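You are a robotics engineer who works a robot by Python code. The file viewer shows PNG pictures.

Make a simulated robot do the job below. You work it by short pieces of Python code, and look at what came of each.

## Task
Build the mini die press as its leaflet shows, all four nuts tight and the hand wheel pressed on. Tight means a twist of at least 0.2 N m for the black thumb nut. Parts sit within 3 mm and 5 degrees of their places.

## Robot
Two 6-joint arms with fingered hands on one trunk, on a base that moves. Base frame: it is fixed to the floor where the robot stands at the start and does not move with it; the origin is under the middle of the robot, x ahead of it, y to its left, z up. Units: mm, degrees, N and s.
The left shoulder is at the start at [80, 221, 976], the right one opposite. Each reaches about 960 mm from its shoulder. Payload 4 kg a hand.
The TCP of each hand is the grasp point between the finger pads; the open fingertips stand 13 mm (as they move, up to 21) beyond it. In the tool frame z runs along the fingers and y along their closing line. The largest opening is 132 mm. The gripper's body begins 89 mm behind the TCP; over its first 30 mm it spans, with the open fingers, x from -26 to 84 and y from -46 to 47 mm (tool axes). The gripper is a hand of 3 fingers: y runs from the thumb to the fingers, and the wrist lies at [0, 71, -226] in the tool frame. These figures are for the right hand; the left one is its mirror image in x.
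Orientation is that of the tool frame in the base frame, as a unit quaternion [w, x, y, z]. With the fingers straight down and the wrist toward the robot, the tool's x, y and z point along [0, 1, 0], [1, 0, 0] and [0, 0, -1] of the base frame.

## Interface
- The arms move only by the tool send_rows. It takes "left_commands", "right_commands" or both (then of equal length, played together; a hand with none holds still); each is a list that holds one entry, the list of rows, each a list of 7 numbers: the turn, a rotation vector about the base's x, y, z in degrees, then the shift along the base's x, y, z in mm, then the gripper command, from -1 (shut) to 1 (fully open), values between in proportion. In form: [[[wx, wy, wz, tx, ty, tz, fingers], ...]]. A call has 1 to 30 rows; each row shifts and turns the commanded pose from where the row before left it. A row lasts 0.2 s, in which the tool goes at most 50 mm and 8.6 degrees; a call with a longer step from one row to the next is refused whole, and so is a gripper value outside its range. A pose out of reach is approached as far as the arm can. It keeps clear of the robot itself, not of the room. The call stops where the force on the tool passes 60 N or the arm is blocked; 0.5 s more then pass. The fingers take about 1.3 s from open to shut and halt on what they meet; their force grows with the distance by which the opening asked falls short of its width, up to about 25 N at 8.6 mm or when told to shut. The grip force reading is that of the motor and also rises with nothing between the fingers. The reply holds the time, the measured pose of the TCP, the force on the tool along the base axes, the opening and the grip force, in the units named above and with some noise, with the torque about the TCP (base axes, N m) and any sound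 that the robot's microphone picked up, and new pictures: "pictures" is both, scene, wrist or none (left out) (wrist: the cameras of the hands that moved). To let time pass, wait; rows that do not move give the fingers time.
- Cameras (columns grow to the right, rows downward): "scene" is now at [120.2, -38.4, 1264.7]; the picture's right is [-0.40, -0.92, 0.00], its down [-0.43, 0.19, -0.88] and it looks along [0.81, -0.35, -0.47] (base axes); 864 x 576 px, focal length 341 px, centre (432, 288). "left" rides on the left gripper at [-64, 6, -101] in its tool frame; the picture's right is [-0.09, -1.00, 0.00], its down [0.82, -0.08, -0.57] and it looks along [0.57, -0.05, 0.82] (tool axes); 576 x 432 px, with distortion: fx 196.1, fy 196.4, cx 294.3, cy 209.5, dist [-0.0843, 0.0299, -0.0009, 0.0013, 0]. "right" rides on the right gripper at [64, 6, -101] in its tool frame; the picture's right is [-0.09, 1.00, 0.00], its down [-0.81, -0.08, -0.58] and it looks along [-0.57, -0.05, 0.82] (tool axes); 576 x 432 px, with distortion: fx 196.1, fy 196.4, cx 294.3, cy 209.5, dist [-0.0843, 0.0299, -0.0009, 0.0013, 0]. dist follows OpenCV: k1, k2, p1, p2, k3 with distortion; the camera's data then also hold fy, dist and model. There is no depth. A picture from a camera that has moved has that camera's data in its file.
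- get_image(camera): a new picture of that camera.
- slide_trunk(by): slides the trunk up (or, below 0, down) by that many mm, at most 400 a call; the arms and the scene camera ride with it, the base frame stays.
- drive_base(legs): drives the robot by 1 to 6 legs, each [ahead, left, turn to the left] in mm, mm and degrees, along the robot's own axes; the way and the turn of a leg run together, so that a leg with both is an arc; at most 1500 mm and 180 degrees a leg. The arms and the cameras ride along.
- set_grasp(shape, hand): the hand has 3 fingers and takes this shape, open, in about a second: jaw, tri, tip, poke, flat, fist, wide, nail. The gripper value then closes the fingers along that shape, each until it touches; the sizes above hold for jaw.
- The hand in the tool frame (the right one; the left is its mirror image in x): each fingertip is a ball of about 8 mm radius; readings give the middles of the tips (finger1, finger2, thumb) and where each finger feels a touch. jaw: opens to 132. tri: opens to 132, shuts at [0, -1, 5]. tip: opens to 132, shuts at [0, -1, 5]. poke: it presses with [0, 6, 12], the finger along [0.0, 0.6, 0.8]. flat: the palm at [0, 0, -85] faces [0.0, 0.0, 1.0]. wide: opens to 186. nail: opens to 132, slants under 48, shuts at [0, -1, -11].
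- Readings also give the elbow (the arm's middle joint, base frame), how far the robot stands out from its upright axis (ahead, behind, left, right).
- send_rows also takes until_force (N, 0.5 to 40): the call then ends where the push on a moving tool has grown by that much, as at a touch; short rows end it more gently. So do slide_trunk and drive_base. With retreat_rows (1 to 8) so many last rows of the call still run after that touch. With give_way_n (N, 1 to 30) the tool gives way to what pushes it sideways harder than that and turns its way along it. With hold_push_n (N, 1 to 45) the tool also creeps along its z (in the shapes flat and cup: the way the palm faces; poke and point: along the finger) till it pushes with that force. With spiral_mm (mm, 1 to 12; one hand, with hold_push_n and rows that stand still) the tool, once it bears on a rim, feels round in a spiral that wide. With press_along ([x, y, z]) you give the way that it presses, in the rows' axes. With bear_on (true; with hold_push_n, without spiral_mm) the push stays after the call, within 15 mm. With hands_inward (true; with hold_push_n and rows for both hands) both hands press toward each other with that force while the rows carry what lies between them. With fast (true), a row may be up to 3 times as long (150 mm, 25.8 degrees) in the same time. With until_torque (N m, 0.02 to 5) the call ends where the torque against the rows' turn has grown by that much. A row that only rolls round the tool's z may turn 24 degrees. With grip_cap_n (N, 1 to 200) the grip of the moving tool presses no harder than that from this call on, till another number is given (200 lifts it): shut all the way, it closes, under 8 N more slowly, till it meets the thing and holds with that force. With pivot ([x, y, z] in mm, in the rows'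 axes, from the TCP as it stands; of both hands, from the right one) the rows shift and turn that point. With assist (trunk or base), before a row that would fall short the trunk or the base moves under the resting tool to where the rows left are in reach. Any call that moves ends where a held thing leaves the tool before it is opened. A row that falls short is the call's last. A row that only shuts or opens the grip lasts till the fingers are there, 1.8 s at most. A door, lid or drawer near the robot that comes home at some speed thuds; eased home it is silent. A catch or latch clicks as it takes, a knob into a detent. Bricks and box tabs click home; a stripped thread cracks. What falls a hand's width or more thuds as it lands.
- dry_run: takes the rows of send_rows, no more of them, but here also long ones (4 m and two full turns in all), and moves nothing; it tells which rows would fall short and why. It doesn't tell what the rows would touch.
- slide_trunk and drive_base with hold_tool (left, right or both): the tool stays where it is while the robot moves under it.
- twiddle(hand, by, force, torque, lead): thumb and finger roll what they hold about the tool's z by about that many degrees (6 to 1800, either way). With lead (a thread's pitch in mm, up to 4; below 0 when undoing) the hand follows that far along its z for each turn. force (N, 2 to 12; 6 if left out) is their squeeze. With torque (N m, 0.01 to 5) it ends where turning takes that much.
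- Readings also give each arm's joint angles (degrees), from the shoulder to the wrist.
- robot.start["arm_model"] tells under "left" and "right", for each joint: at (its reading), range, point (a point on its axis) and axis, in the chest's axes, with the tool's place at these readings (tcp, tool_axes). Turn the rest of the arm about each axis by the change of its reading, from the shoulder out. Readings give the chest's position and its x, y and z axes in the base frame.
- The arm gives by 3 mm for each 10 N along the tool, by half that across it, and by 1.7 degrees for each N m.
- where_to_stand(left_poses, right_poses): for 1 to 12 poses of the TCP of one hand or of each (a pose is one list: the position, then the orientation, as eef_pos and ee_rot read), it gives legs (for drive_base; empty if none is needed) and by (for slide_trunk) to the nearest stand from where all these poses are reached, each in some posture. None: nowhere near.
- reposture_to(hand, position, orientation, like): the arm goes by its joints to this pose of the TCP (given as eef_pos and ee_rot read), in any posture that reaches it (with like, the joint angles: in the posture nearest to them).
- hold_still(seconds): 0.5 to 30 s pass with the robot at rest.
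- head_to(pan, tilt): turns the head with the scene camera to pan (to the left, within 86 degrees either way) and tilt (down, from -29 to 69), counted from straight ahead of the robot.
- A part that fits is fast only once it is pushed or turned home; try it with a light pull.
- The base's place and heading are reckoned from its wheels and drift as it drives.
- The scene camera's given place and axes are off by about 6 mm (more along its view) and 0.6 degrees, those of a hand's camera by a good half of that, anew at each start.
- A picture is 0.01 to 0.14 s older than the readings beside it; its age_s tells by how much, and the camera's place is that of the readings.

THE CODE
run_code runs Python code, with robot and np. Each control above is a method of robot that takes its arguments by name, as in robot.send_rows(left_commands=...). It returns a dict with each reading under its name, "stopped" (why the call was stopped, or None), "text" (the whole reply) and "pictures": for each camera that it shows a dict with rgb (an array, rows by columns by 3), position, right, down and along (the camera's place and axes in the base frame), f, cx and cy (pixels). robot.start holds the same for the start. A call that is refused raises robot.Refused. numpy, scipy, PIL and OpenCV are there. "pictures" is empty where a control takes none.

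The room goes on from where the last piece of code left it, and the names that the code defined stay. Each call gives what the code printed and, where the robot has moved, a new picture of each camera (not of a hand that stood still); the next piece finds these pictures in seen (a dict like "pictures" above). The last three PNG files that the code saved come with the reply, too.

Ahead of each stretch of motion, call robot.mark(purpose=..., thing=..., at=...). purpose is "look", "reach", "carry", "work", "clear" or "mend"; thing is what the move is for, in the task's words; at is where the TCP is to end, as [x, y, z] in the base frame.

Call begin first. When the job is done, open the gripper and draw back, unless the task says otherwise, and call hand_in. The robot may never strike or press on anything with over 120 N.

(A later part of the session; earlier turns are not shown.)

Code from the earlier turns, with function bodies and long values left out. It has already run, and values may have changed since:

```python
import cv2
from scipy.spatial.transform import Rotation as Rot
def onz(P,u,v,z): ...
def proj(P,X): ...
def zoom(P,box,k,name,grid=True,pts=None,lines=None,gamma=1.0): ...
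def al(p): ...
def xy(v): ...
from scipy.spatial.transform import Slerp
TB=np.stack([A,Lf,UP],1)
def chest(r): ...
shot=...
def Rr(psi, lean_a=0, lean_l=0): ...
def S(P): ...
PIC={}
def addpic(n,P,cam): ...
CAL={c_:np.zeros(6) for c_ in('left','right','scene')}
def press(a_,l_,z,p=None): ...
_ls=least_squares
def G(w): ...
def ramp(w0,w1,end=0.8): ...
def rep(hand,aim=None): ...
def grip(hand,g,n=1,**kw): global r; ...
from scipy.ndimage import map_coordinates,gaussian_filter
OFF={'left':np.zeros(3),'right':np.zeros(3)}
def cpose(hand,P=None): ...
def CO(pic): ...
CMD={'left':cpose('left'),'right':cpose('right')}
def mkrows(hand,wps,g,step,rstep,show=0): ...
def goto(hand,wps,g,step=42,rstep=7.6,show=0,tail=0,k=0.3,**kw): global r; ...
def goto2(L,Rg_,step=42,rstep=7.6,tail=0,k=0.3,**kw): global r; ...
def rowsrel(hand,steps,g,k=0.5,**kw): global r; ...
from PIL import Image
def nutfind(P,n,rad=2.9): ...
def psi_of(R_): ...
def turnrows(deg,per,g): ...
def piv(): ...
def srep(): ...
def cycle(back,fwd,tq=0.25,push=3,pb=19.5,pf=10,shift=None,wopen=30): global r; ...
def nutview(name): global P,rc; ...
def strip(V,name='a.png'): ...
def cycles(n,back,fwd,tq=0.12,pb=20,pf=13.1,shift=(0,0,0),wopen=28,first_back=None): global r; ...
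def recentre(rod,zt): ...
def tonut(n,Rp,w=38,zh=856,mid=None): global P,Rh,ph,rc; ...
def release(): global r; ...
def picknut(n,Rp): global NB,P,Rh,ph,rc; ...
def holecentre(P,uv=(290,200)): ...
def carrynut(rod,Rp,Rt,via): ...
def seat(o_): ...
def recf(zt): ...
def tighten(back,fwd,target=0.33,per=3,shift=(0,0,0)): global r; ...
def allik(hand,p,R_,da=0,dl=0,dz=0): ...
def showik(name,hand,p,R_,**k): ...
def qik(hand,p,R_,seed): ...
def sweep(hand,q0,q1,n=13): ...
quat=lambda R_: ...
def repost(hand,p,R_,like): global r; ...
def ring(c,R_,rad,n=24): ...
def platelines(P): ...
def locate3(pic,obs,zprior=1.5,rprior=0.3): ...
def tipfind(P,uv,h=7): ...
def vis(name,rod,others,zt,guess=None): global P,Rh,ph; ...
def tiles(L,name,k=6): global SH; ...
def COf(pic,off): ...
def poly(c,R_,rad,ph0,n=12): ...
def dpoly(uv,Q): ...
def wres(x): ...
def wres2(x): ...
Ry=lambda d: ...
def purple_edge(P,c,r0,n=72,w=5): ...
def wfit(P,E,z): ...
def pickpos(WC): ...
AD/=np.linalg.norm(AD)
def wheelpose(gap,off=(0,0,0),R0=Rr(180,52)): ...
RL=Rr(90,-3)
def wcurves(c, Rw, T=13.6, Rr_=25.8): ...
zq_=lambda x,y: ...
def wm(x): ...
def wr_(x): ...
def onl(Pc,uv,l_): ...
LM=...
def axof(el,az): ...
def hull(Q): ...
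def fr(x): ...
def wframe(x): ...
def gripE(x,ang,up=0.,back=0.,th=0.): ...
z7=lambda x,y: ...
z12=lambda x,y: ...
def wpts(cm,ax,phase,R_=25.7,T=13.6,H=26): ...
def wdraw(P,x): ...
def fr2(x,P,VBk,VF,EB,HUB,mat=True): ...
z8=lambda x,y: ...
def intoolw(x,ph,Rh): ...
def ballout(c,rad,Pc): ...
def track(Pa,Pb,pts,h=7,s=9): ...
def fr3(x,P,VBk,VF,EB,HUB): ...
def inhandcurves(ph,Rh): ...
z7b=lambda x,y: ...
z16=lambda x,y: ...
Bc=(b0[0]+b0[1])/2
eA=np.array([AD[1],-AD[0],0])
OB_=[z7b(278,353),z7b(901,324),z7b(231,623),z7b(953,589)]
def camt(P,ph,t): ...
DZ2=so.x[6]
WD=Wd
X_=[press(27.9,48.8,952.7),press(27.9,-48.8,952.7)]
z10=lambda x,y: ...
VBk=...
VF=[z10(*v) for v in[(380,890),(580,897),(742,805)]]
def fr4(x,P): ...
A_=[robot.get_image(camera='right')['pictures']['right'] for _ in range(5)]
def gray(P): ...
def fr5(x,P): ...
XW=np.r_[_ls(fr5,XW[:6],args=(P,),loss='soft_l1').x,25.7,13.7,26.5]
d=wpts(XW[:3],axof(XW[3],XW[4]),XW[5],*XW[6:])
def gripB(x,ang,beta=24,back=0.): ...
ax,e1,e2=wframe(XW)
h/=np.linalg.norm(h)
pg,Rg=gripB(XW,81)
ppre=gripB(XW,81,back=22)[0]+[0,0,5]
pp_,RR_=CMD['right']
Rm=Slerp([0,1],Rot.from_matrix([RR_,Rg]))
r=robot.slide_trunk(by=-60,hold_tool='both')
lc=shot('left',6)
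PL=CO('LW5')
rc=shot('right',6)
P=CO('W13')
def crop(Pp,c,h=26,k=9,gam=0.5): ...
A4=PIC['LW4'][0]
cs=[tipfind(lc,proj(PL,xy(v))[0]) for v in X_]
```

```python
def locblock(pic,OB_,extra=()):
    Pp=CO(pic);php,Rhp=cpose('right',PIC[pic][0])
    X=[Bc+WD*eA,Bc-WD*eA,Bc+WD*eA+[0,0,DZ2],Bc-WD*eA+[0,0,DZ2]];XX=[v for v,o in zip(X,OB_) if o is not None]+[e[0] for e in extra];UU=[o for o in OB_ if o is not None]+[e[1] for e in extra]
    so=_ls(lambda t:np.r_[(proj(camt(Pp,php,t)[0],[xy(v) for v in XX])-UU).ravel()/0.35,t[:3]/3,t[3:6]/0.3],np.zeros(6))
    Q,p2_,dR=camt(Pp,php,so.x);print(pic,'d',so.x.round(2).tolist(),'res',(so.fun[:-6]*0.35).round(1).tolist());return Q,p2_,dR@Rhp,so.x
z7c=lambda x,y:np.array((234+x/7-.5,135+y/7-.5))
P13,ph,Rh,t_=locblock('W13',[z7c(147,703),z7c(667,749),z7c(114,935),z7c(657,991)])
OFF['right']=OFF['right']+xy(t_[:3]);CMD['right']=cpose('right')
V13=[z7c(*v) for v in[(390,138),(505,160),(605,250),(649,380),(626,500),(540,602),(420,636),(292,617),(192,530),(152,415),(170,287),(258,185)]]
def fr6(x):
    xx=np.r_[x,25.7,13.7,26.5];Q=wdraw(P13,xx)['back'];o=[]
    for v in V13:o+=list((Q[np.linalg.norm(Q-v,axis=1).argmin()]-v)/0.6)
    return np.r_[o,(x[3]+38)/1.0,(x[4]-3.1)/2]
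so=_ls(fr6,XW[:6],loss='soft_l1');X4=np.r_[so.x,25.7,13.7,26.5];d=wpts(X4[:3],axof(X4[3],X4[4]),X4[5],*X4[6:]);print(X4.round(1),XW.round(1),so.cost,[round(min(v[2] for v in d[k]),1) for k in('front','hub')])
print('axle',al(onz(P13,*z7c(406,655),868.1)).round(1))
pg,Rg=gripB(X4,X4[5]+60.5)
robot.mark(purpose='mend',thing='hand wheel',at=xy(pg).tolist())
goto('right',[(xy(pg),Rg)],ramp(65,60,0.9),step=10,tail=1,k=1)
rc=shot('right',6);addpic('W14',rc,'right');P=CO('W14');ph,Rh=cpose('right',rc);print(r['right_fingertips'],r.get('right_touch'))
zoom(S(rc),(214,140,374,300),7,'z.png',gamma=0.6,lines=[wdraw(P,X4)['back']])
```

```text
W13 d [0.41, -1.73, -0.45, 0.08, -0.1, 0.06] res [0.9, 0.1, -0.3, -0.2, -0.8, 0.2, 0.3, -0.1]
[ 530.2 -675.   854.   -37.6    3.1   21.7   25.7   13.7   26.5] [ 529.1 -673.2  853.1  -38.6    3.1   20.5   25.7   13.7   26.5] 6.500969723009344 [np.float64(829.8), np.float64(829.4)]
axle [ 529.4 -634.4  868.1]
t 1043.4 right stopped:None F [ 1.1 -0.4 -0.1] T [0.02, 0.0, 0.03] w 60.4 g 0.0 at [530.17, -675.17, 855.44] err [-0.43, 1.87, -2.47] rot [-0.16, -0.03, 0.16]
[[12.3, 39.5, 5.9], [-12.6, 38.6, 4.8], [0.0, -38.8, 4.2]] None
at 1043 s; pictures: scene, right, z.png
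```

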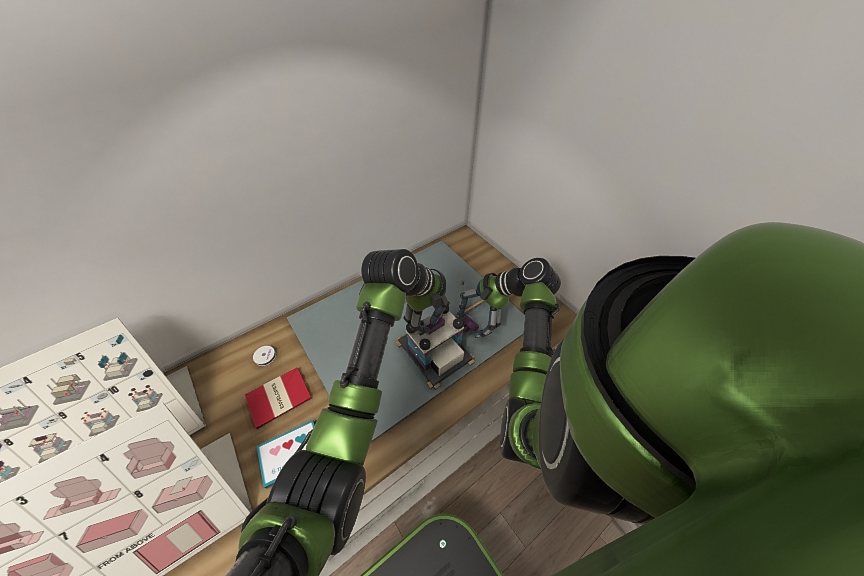

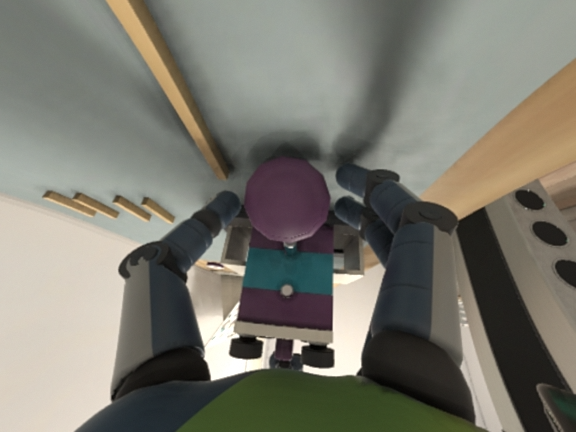

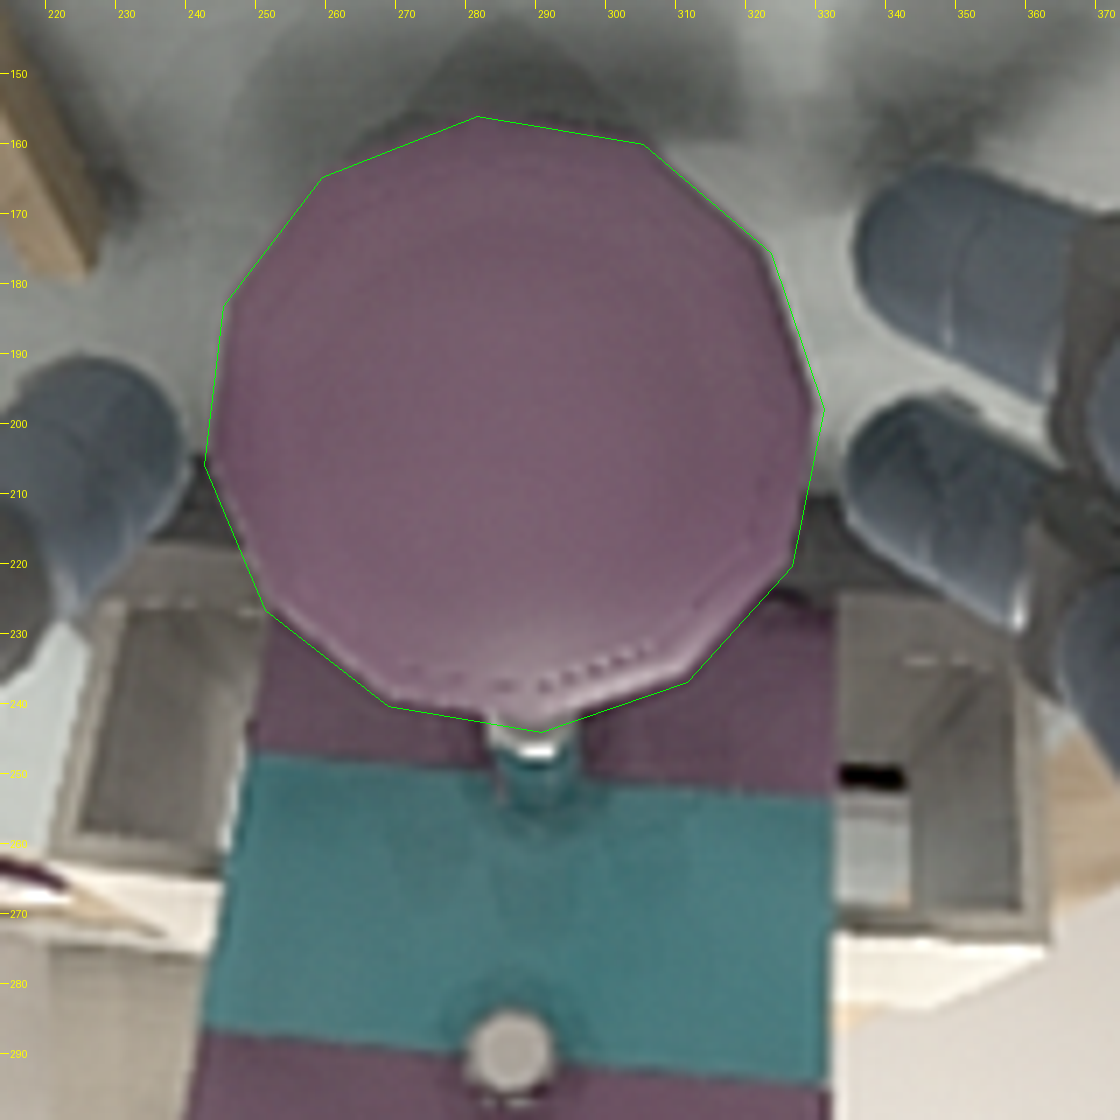

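```python
def outline(Pp,Q,w=3.5,skip=()):
    rgb=Pp['rgb'].astype(float);g=rgb[...,1]-0.5*(rgb[...,0]+rgb[...,2]);out=[];c=Q[:-1].mean(0)
    for a_,b_ in zip(Q[:-1],Q[1:]):
        t=(b_-a_)/np.linalg.norm(b_-a_);n=np.array([t[1],-t[0]]);n*=np.sign(n@(a_-c))
        for f in(0.2,0.35,0.5,0.65,0.8):
            m=a_+f*(b_-a_);s=np.arange(-w,w,0.1);pts=m+s[:,None]*n
            v=map_coordinates(g,[pts[:,1],pts[:,0]],order=1);lo,hi=v[:10].mean(),v[-10:].mean()
            lum=map_coordinates(rgb.mean(2),[pts[:,1],pts[:,0]],order=3);gr=np.abs(np.gradient(lum));k=gr[8:-8].argmax()+8
            if hi-lo>12 and gr[k]>1.0: out.append(pts[k])
    return np.array(out)
def fitback(P,rc,x0,sig=(1.0,1.5)):
    x=x0.copy()
    for it in range(2):
        E=outline(rc,wdraw(P,x)['back'])
        so=_ls(lambda y:np.r_[[dpoly(e,wdraw(P,np.r_[y,x0[6:]])['back'])/0.4 for e in E],(y[3]-x0[3])/sig[0],(y[4]-x0[4])/sig[1]],x[:6],loss='soft_l1');x=np.r_[so.x,x0[6:]]
    return x,E,np.sqrt(np.mean(so.fun[:-2]**2))*0.4
X5,E,e=fitback(P,rc,X4,(0.5,0.8));print(X5.round(1),len(E),e)
cw,axw=intoolw(X5,ph,Rh);print(cw.round(2),axw.round(3).tolist())
for t in([12,31,5],[-12,31,5],[0,-32,3.5]): dd=np.array(t)-cw;print('axial %.1f'%(dd@axw),'tang %.1f'%(dd@np.cross([0,1,0],axw)),'y %.1f'%dd[1])
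zoom(S(rc),(234,145,344,255),9,'z.png',gamma=0.6,lines=[wdraw(P,X5)['back']],pts=E)
# same measure on the first pick, for comparison with its touches
rc3=PIC['W2'][0];P3=CO('W2');p3,R3=cpose('right',rc3);E3=purple_edge(rc3,(287.8,197),42.3);E3=E3[E3[:,2]>20]
so=_ls(lambda x:[dpoly(e[:2],proj(P3,[xy(v) for v in poly(np.array(x[:3]),np.eye(3),25.7,x[3])])) for e in E3],np.r_[al(p3)+[3,-2,0],0.5],loss='soft_l1',f_scale=0.3);print('first pick: back face above TCP by',(so.x[2]-al(p3)[2]).round(2))
```

```text
[ 530.5 -674.   853.   -37.5    3.    23.    25.7   13.7   26.5] 29 0.2732357629778858
[ 0.1 -0.   2.7] [-0.411, -0.002, 0.912]
axial -2.8 tang 11.7 y 31.0
axial 7.0 tang -10.1 y 31.0
axial 0.8 tang 0.2 y -32.0
first pick: back face above TCP by -0.22
at 1043 s; pictures: z.png
```

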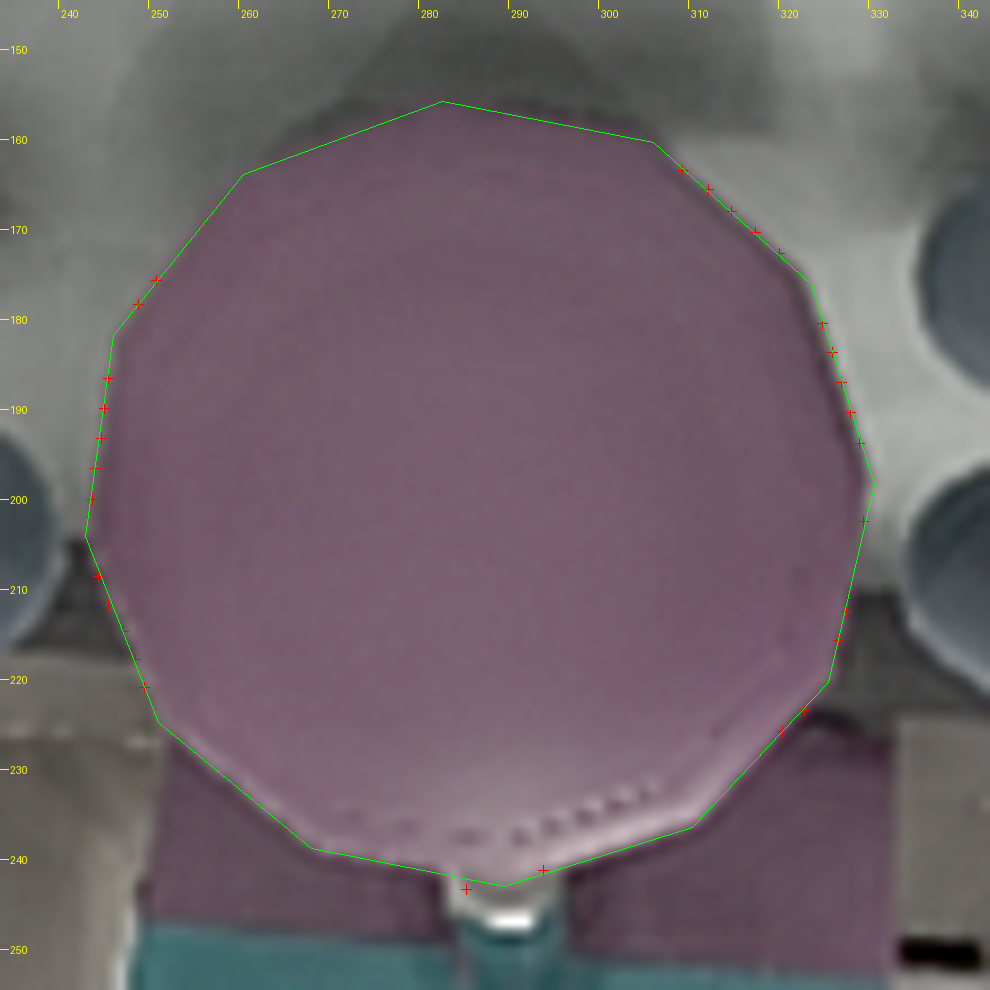

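```python
Q=wdraw(P,X5)['back'];c2=Q[:-1].mean(0)
E2=purple_edge(rc,c2,42.7,n=120);E2=E2[E2[:,2]>18]
so=_ls(lambda y:np.r_[[dpoly(e[:2],wdraw(P,np.r_[y,X5[6:]])['back'])/0.4 for e in E2],(y[3]-X5[3])/0.3,(y[4]-X5[4])/0.3],X5[:6],loss='soft_l1');X6=np.r_[so.x,X5[6:]];print(X6.round(1),len(E2))
cw,axw=intoolw(X6,ph,Rh);print(cw.round(2))
for t in([12,31,5],[-12,31,5],[0,-32,3.5]): dd=np.array(t)-cw;print('axial %.1f'%(dd@axw),'tang %.1f'%(dd@np.cross([0,1,0],axw)),'y %.1f'%dd[1])
zoom(S(rc),(234,145,344,255),9,'z.png',gamma=0.6,lines=[wdraw(P,X6)['back']],pts=E2[:,:2])
# luminance edge on the first pick
Q3=proj(P3,[xy(v) for v in poly(np.array([674.8,-759.2,861]),np.eye(3),25.9,0.5)]);E4=outline(rc3,Q3)
so=_ls(lambda x:[dpoly(e[:2],proj(P3,[xy(v) for v in poly(np.array(x[:3]),np.eye(3),25.7,x[3])])) for e in E4],np.r_[al(p3)+[3,-2,0],0.5],loss='soft_l1',f_scale=0.3);print(len(E4),'first pick by luminance: back face above TCP by',(so.x[2]-al(p3)[2]).round(2))
```

```text
[ 530.5 -673.8  852.9  -37.5    2.5   21.4   25.7   13.7   26.5] 69
[-0.  -0.1  3. ]
axial -2.9 tang 11.8 y 31.1
axial 7.0 tang -10.1 y 31.1
axial 0.3 tang 0.2 y -31.9
4 first pick by luminance: back face above TCP by 2.44
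at 1043 s; pictures: z.png
```

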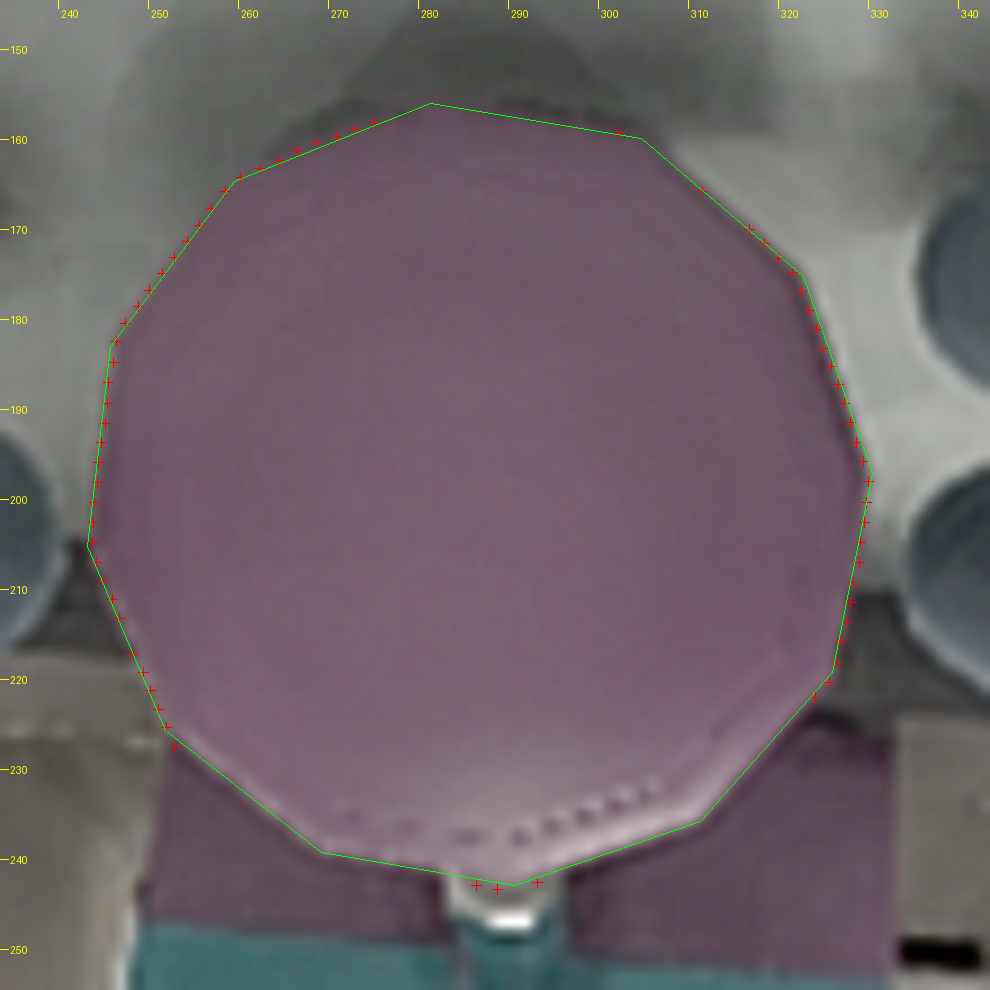

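```python
dv=Rh@(-1.9*axw+np.array([0,-0.8,0])+0.4*np.cross([0,1,0],axw))
r=robot.send_rows(right_commands=[[[0,0,0,*map(float,dv),G(56)],[0,0,0,0,0,0,G(56)]]]);rep('right');CMD['right']=cpose('right')
def inhandfit(name,x0,n=4,sig=0.3,show=True):
    global rc,P,ph,Rh
    rc=shot('right',n);addpic(name,rc,'right');P=CO(name);ph,Rh=cpose('right',rc)
    Q=wdraw(P,x0)['back'];c2=Q[:-1].mean(0);E2=purple_edge(rc,c2,np.linalg.norm(Q[:-1]-c2,axis=1).mean()-1,n=120);E2=E2[E2[:,2]>18]
    so=_ls(lambda y:np.r_[[dpoly(e[:2],wdraw(P,np.r_[y,x0[6:]])['back'])/0.4 for e in E2],(y[3]-x0[3])/sig,(y[4]-x0[4])/sig],x0[:6],loss='soft_l1');x=np.r_[so.x,x0[6:]]
    cw,axw=intoolw(x,ph,Rh);print(name,x[:6].round(1),len(E2),'in tool',cw.round(2),'axial',[round(float((np.array(t)-cw)@axw),1) for t in([12,31,5],[-12,31,5],[0,-32,3.5])])
    if show: zoom(S(rc),(214,140,374,300),6,'z.png',gamma=0.6,lines=[wdraw(P,x)['back']],pts=E2[:,:2])
    return x,cw,axw
X7,cw,axw=inhandfit('W15',X6)
if abs((np.array([0,31,5])-cw)@axw)<1.2 and abs(cw[1]-0.8)<1.5:
    grip('right',-1,1,grip_cap_n=5)
    X8,cw,axw=inhandfit('W16',X7)
    for t,u in zip(r['right_fingertips'],r['right_touch']): dd=np.array(u)-t;print('touch axial %.1f'%((np.array(u)-cw)@axw),'normal tilt %.0f'%np.degrees(np.arcsin(dd@axw/np.linalg.norm(dd))))
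```

```text
t 1044.2 right stopped:None F [-0.4 -0.3  0. ] T [-0.01, 0.01, 0.01] w 55.6 g 0.1 at [530.89, -676.64, 857.72]
W15 [ 530.1 -673.6  853.3  -37.4    2.1   22.3] 76 in tool [-0.7  1.2  5.3] axial [-5.2, 4.7, -2.3]
t 1045.2 right stopped:None F [ 0.   0.6 -0.6] T [0.02, 0.02, 0.0] w 47.6 g 5.0 at [531.1, -676.83, 857.44]
  > right_touch: [[8.8, 25.9, 4.8], [-8.7, 26.0, 6.1], [1.4, -24.8, 3.9]]
  tips [[12.0, 31.4, 5.2], [-11.8, 31.9, 4.9], [0.5, -33.1, 4.3]]
W16 [ 530.9 -674.4  853.5  -37.4    2.    23.5] 69 in tool [-0.3  0.7  4.6] axial [-4.4, 5.6, -1.6]
touch axial -3.3 normal tilt 8
touch axial 5.2 normal tilt -2
touch axial -1.7 normal tilt -4
at 1045 s; pictures: scene, right, z.png
```

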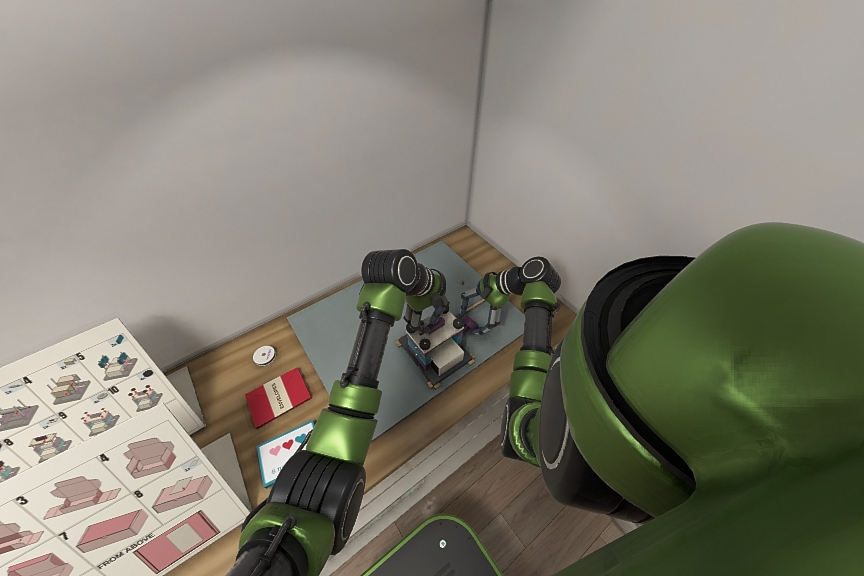

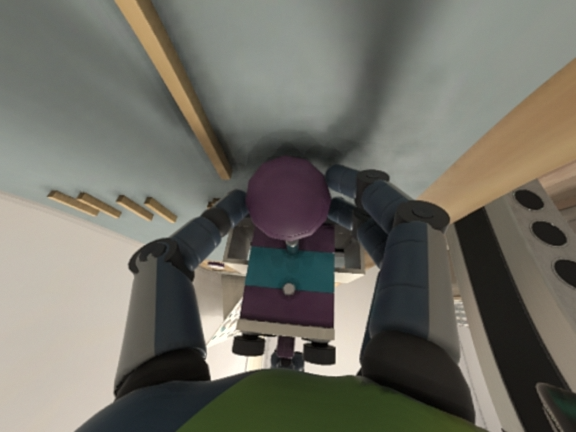

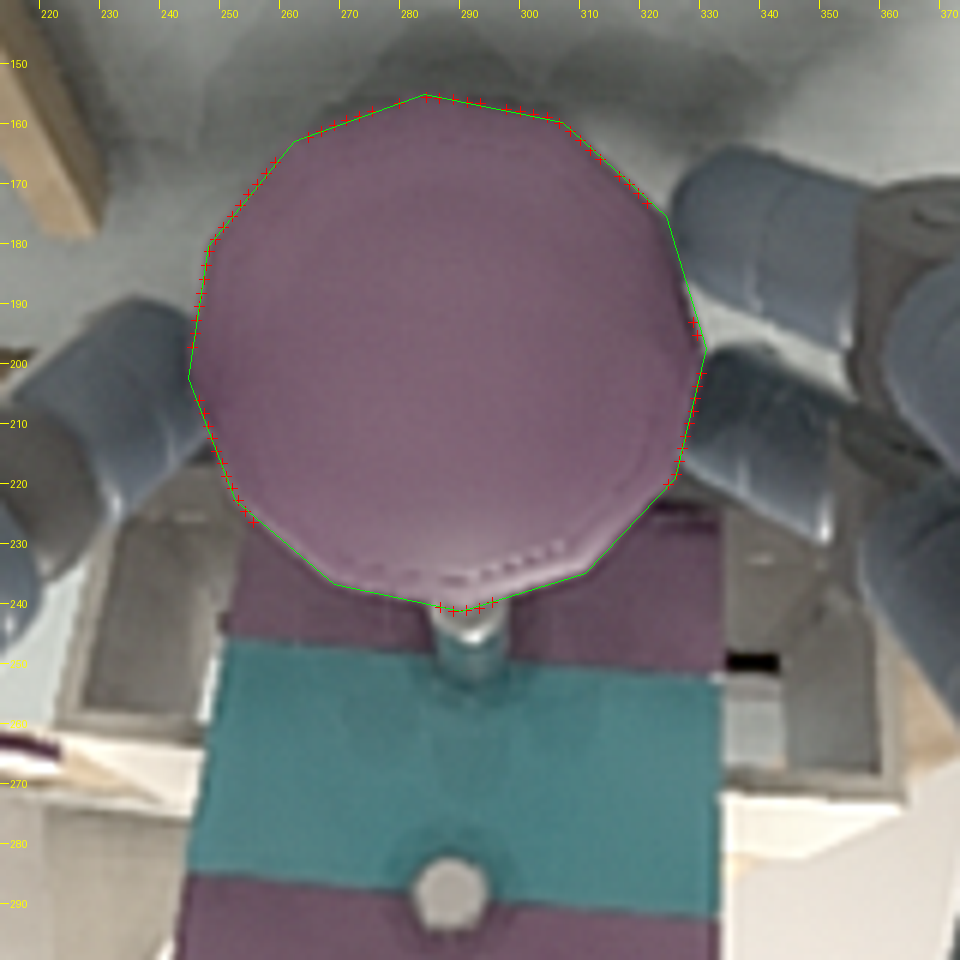

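```python
grip('right',-1,4,grip_cap_n=16)
X9,cw,axw=inhandfit('W17',X8,sig=1.0)
for t,u in zip(r['right_fingertips'],r['right_touch']): dd=np.array(u)-t;print('touch axial %.1f'%((np.array(u)-cw)@axw),'normal tilt %.0f'%np.degrees(np.arcsin(dd@axw/np.linalg.norm(dd))))
```

```text
t 1046.1 right stopped:None F [ 0.2 -0.1  0.7] T [0.03, 0.01, 0.02] w 45.9 g 15.8 at [531.02, -676.78, 857.56]
  > right_touch: [[9.1, 26.6, 4.3], [-9.3, 25.9, 5.3], [0.3, -23.9, 4.2]]
  tips [[11.5, 30.8, 4.5], [-11.8, 30.3, 4.8], [-0.2, -30.1, 3.2]]
W17 [ 530.4 -674.7  853.8  -37.5   -0.2   23.4] 61 in tool [-0.1  1.   4.2] axial [-3.1, 6.9, -2.1]
touch axial -2.7 normal tilt 8
touch axial 5.9 normal tilt -9
touch axial -1.3 normal tilt 9
at 1046 s; pictures: scene, z.png
```

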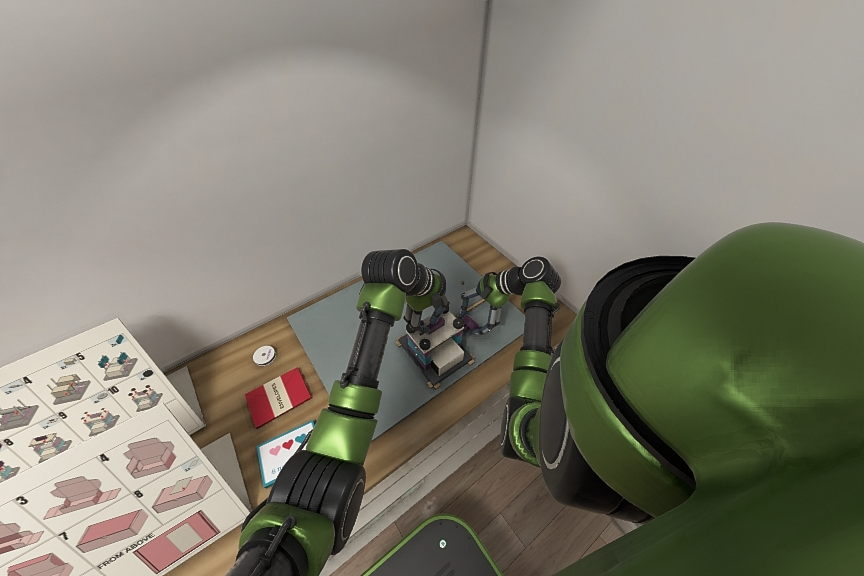

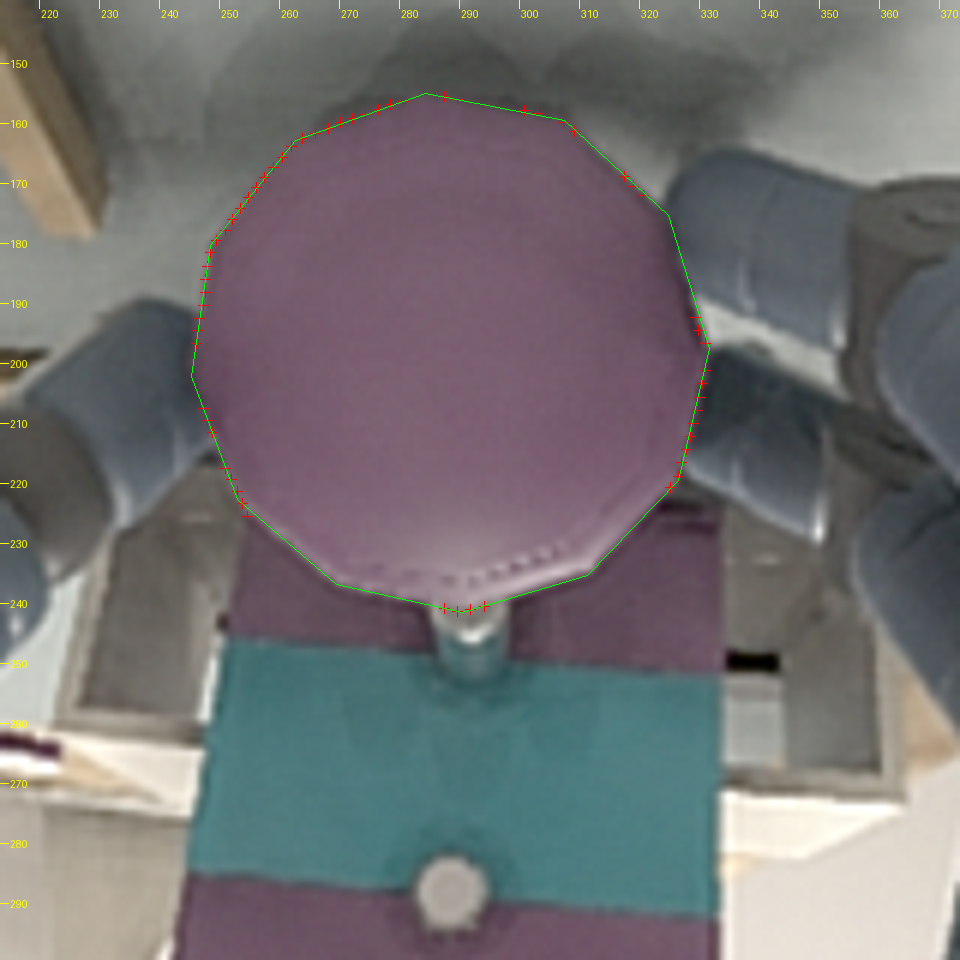

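```python
X9[3]=-37.8;X9[4]=2.3
Cw_t,ax_t=intoolw(X9,ph,Rh);Hub_t=Cw_t+26.5*ax_t
ax_,e1_,e2_=wframe(X9);Rw_t=Rh.T@TB@np.c_[e1_,e2_,ax_]@Rot.from_rotvec([0,0,np.radians(X9[5])]).as_matrix()
AXE=np.array([530.0,-634.4,868.1])
def wheelpose(gap,R0=Rr(180.6,66)):
    v=R0@ax_t;w=np.cross(v,xy(AD));R_=Rot.from_rotvec(w).as_matrix()@R0
    return xy(AXE-gap*AD)-R_@Hub_t,R_
p2,R2=wheelpose(10.5);p_,R_=cpose('right');CMD['right']=(p_,R_);print(al(p2),al(p2+R2@[85,6,-122]),np.round(TB.T@R2,2).tolist())
sl=Slerp([0,1],Rot.from_matrix([R_,R2]))
wps=[(p_+[0,0,5],sl(0.03).as_matrix()),(p_*0.5+p2*0.5+[0,0,5],sl(0.5).as_matrix()),(p2+[0,0,1],R2)]
rows=mkrows('right',wps,-1,9,7.0,show=2);d=robot.dry_run(right_commands=[rows]);print(d['text'][-300:])
def inhandcurves(ph,Rh):
    c=ph+Rh@Cw_t;Rw_=Rh@Rw_t;z=Rw_[:,2];return [poly(c-6.85*z,Rw_,25.7,0),poly(c+6.85*z,Rw_,25.7,0),np.array(ring(c+26.5*z,Rw_,10.7))]
if 'every row is in reach' in d['text']:
    robot.mark(purpose='carry',thing='hand wheel',at=wheelpose(0)[0].tolist())
    goto('right',wps,-1,step=9,rstep=7.0,tail=1,k=1);print(r['right_fingertips'],r['right_joint angles'])
    rc=shot('right',4);addpic('W18',rc,'right');P=CO('W18');ph,Rh=cpose('right',rc);lc=shot('left',4);addpic('LW6',lc,'left');PL=CO('LW6')
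    zoom(S(rc),(184,120,404,340),5,'z.png',gamma=0.6,lines=[proj(P,inhandcurves(ph,Rh)[0])],pts=proj(P,[xy(v) for v in LM.values()]))
    zoom(S(lc),(380,110,480,210),9,'z2.png',gamma=0.7,lines=[proj(PL,v) for v in inhandcurves(ph,Rh)])
```

```text
[ 531.4 -675.3  869.7] [ 525.8 -821.3  841.7] [[0.01, -1.0, 0.0], [-0.41, -0.0, 0.91], [-0.91, -0.01, -0.41]]
0 tcp [ 531. -677.  862.] q [ 50.  14.  87.  53. -88. 141.] elb [ 221. -527. 1022.] wr [ 440. -790. 1049.] e0
2 tcp [ 531. -676.  868.] q [ 52.  20.  75.  60. -93. 145.] elb [ 239. -558. 1036.] wr [ 449. -830. 1027.] e0
4 tcp [ 531. -676.  870.] q [ 54.  26.  60.  66. -96. 147.] elb [ 257. -590. 1056.] wr [ 456. -863.  993.] e0
6 tcp [ 531. -675.  871.] q [ 54.  32.  45.  70. -97. 147.] elb [ 273. -617. 1078.] wr [ 460. -881.  962.] e0
rows 7 min margin 18 max joint step 9
every row is in reach
right fingertips at the last pose, as now bent (base frame): [[702.0, -451.0, 858.0], [698.0, -442.0, 879.0], [758.0, -427.0, 870.0]]
rows 7 min margin 18 max joint step 9
t 1048.0 right stopped:None F [-0.9  0.2 -0.4] T [-0.02, 0.02, -0.01] w 45.9 g 16.0 at [531.07, -675.63, 870.16] err [-0.34, -0.32, -0.57] rot [0.32, -0.29, -0.16]
  > right_touch: [[8.8, 26.1, 3.7], [-9.7, 26.8, 6.3], [0.4, -24.0, 3.8]]
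[[11.5, 30.8, 4.5], [-11.8, 30.3, 4.8], [-0.2, -30.1, 3.2]] [53.9, 29.6, 0.0, 48.5, 70.5, -97.1, 148.5]
at 1048 s; pictures: scene, right, z.png, z2.png
```

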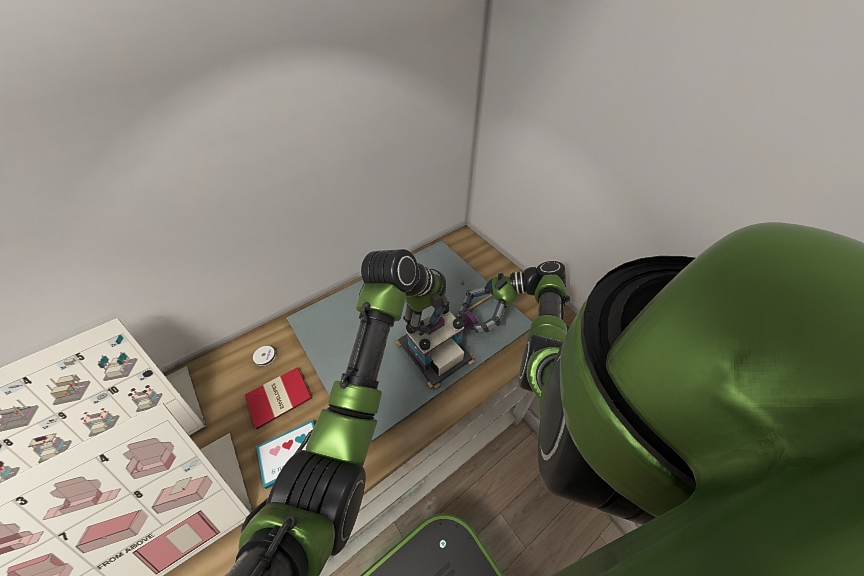

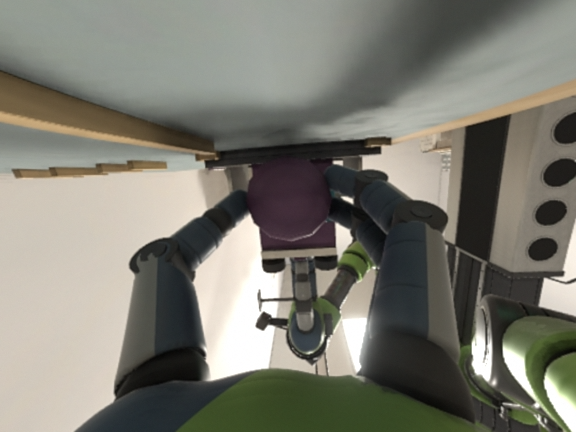

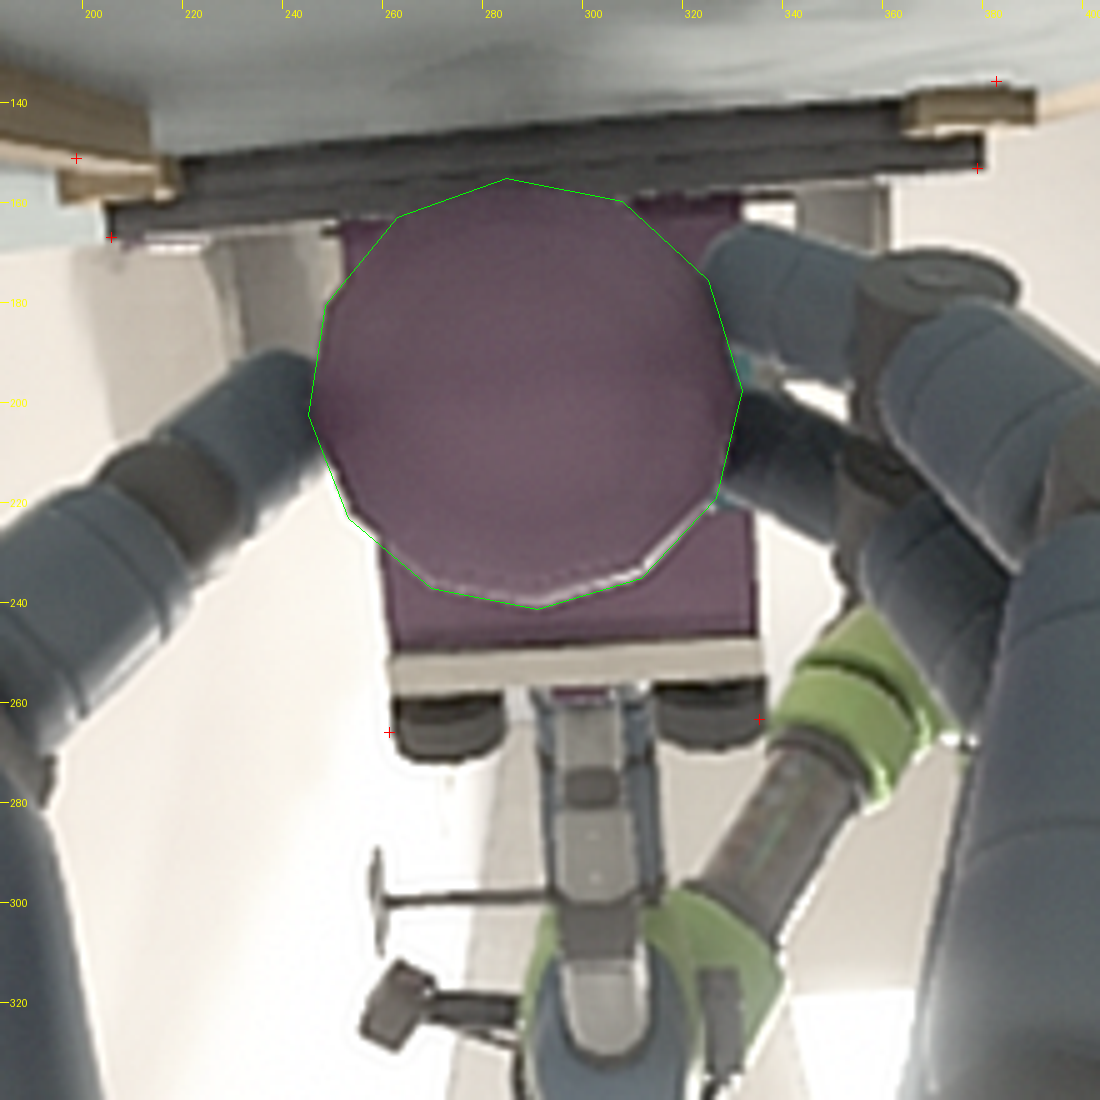

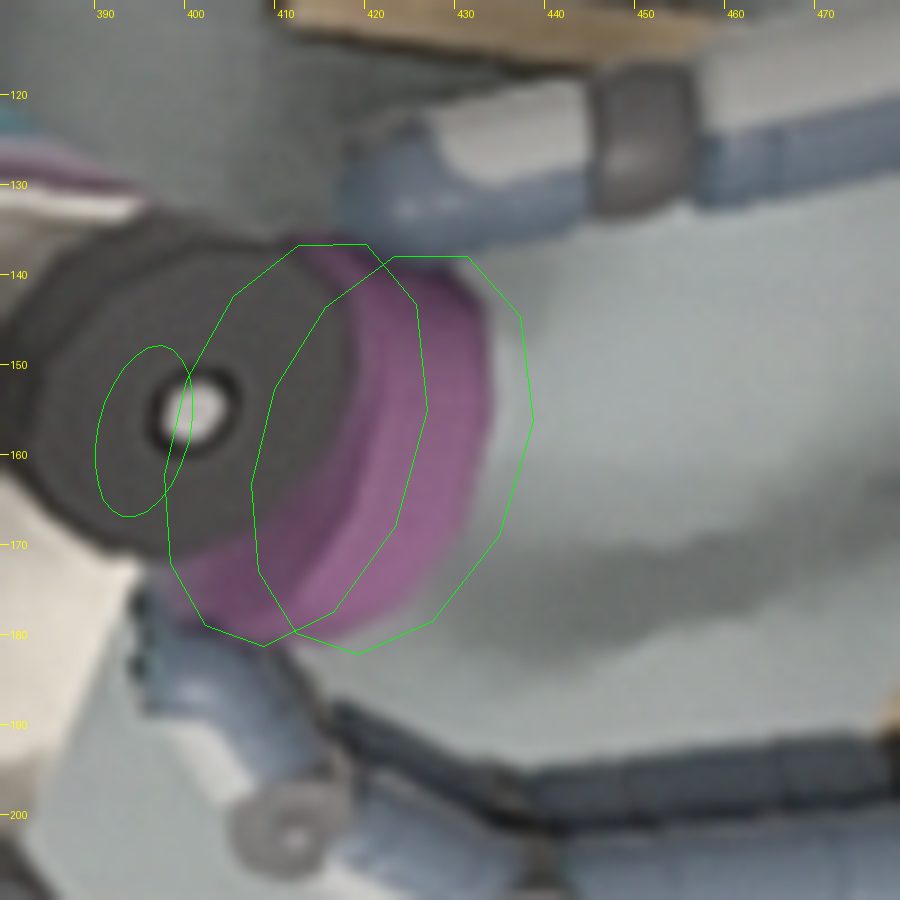

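```python
Q11=locblock('W11',OB_)[0]
PF=onl(Q11,z7b(168,881),-610.2);PN=onl(Q11,z7b(1022,849),-611.0);print(PF.round(1),PN.round(1))
z5=lambda x,y:np.array((184+x/5-.5,120+y/5-.5))
Q18,ph2,Rh2,t_=locblock('W18',[None]*4,[(LM['bf'],z5(106,241)),(LM['bn'],z5(984,167)),(PF,z5(389,657)),(PN,z5(761,636))])
print('hub',al(ph2+Rh2@Hub_t).round(1),'centre',al(ph2+Rh2@Cw_t).round(1),'axis',np.round(al(Rh2@ax_t),3).tolist())
print('lower block edges',onl(Q18,z5(340,230),-605.6).round(1),onl(Q18,z5(743,205),-606.4).round(1))
uv=[tipfind(lc,proj(PL,xy(v))[0]) for v in X_];PL,phl,Rhl=locate3('LW6',list(zip(X_,uv)),zprior=3,rprior=0.3)
z9=lambda x,y:np.array((380+x/9-.5,110+y/9-.5))
EBk=[z9(*v) for v in[(465,285),(487,320),(492,370),(494,410),(480,470),(465,525),(435,570),(405,603),(350,630)]]
EFr=[z9(*v) for v in[(378,310),(385,360),(388,400),(372,460),(355,510),(325,555),(295,592),(240,625),(205,628)]]
c_=ph2+Rh2@Cw_t;Rw=Rh2@Rw_t
def ft(x):
    Rw_=Rot.from_rotvec(np.radians(TB@[x[3],0,x[4]])).as_matrix()@Rw;c=c_+xy(x[:3]);z=Rw_[:,2]
    B_=proj(PL,poly(c-6.85*z,Rw_,25.7,0));F_=proj(PL,poly(c+6.85*z,Rw_,25.7,0))
    return np.r_[[dpoly(e,B_)/0.4 for e in EBk],[dpoly(e,F_)/0.7 for e in EFr],x[0]/1.5,x[1]/3,x[2]/1.5,x[3]/2,x[4]/3]
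so=_ls(ft,np.zeros(5)+0.1,loss='soft_l1');print(so.x.round(2),so.cost,np.sqrt(np.diag(np.linalg.inv(so.jac.T@so.jac))).round(1))
x=so.x;Rw_=Rot.from_rotvec(np.radians(TB@[x[3],0,x[4]])).as_matrix()@Rw;c=c_+xy(x[:3]);z=Rw_[:,2]
zoom(S(lc),(380,110,480,210),9,'z2.png',gamma=0.7,lines=[proj(PL,poly(c+s*6.85*z,Rw_,25.7,0)) for s in(-1,1)])
sc=shot('scene',8);zoom(S(sc),(450,300,490,340),22,'z3.png',gamma=0.7)
```

```text
W11 d [-0.44, 1.65, 0.68, 0.17, -0.41, 0.18] res [0.3, 0.5, -0.8, -0.2, -0.3, -0.3, 0.7, -0.0]
[ 567.9 -610.2  929.3] [ 492.9 -611.   929. ]
W18 d [0.61, 0.75, -0.58, 0.67, 0.29, 0.12] res [0.8, -0.5, -0.5, -0.4, -0.6, 0.7, 0.2, 0.4]
hub [ 530.4 -644.4  868.5] centre [ 530.7 -670.9  868. ] axis [-0.01, 1.0, 0.017]
lower block edges [ 567.7 -605.6  844.6] [ 492.7 -606.4  846.1]
locate3 LW6 d [-0.22, -3.26, -0.74] rot [0.08, 0.0, 0.89] OFF [-0.59, -8.74, -0.34] res [0.0, 0.2, 0.0, -0.2]
[ 1.9  1.1 -0.6 -1.3  0.1] 3.8603615026629283 [0.6 1.4 1.4 1.5 1.3]
at 1048 s; pictures: z2.png, z3.png
```

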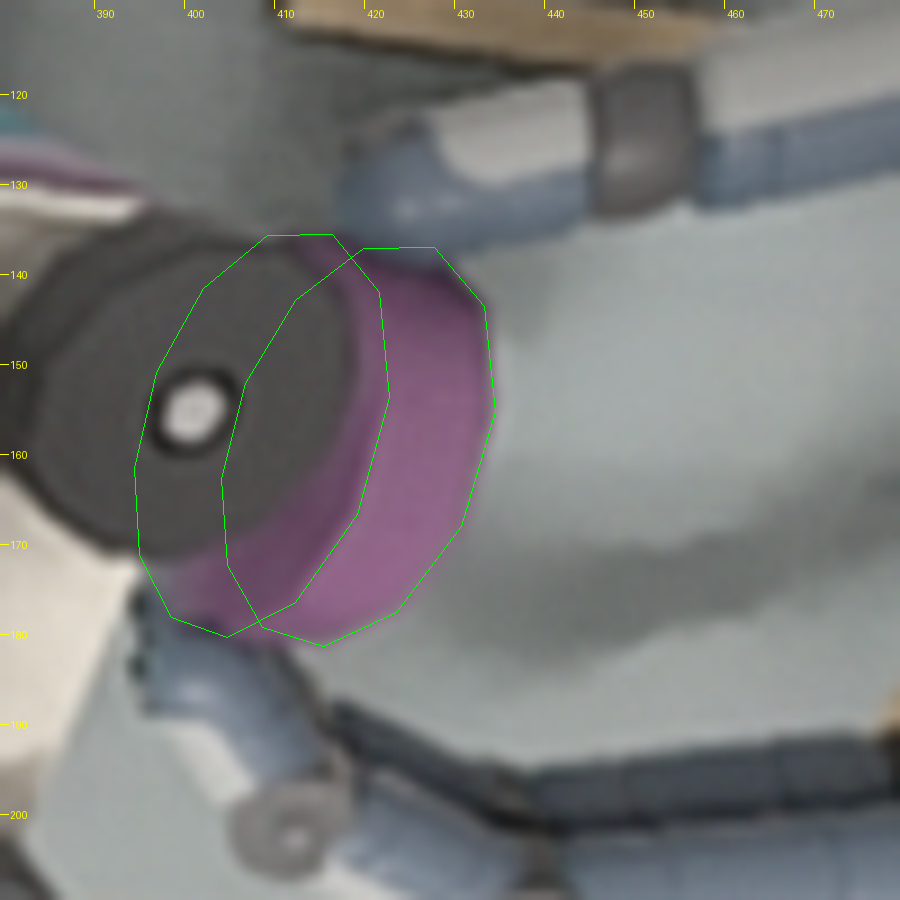

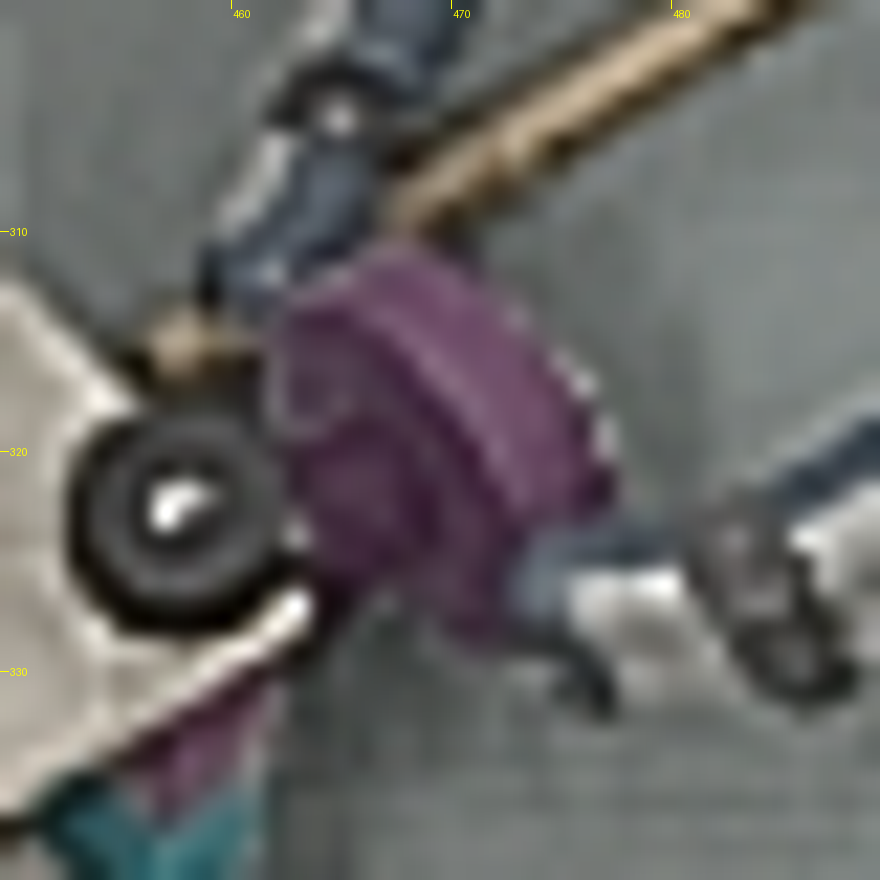

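```python
OFF['right']=OFF['right']+xy(t_[:3]);CMD['right']=cpose('right');p_start=cpose('right')[0];hub_start=al(ph2+Rh2@Hub_t)
robot.mark(purpose='work',thing='hand wheel (press it on the roller axle)',at=wheelpose(-19)[0].tolist())
steps=[np.array([-0.4,2.5,-0.2]),2.5*AD,1.5*AD]+[0.8*AD]*14
rowsrel('right',steps,-1,k=1,until_force=2.5)
print('hub by readings',(hub_start+al(cpose('right')[0]-p_start)).round(1),r['right_fingertips'])
rc=shot('right',4);addpic('W19',rc,'right');P=CO('W19');ph,Rh=cpose('right',rc)
zoom(S(rc),(184,120,404,340),5,'z.png',gamma=0.6,lines=[proj(P,inhandcurves(ph,Rh)[0])],pts=proj(P,[xy(v) for v in[LM['bf'],LM['bn'],PF,PN]]))
```

```text
t 1051.7 right stopped:None F [-0.4 -0.1  0.7] T [0.02, 0.02, -0.03] w 45.9 g 16.2 at [531.92, -657.49, 870.14] err [0.8, -0.31, 0.77] rot [-0.16, -0.03, 0.09]
  > right_touch: [[9.9, 25.8, 4.6], [-9.1, 26.5, 5.7], [1.5, -23.7, 4.0]]
hub by readings [ 530.6 -627.1  869. ] [[11.5, 30.8, 4.5], [-11.8, 30.3, 4.8], [-0.2, -30.1, 3.2]]
at 1052 s; pictures: scene, right, z.png
```

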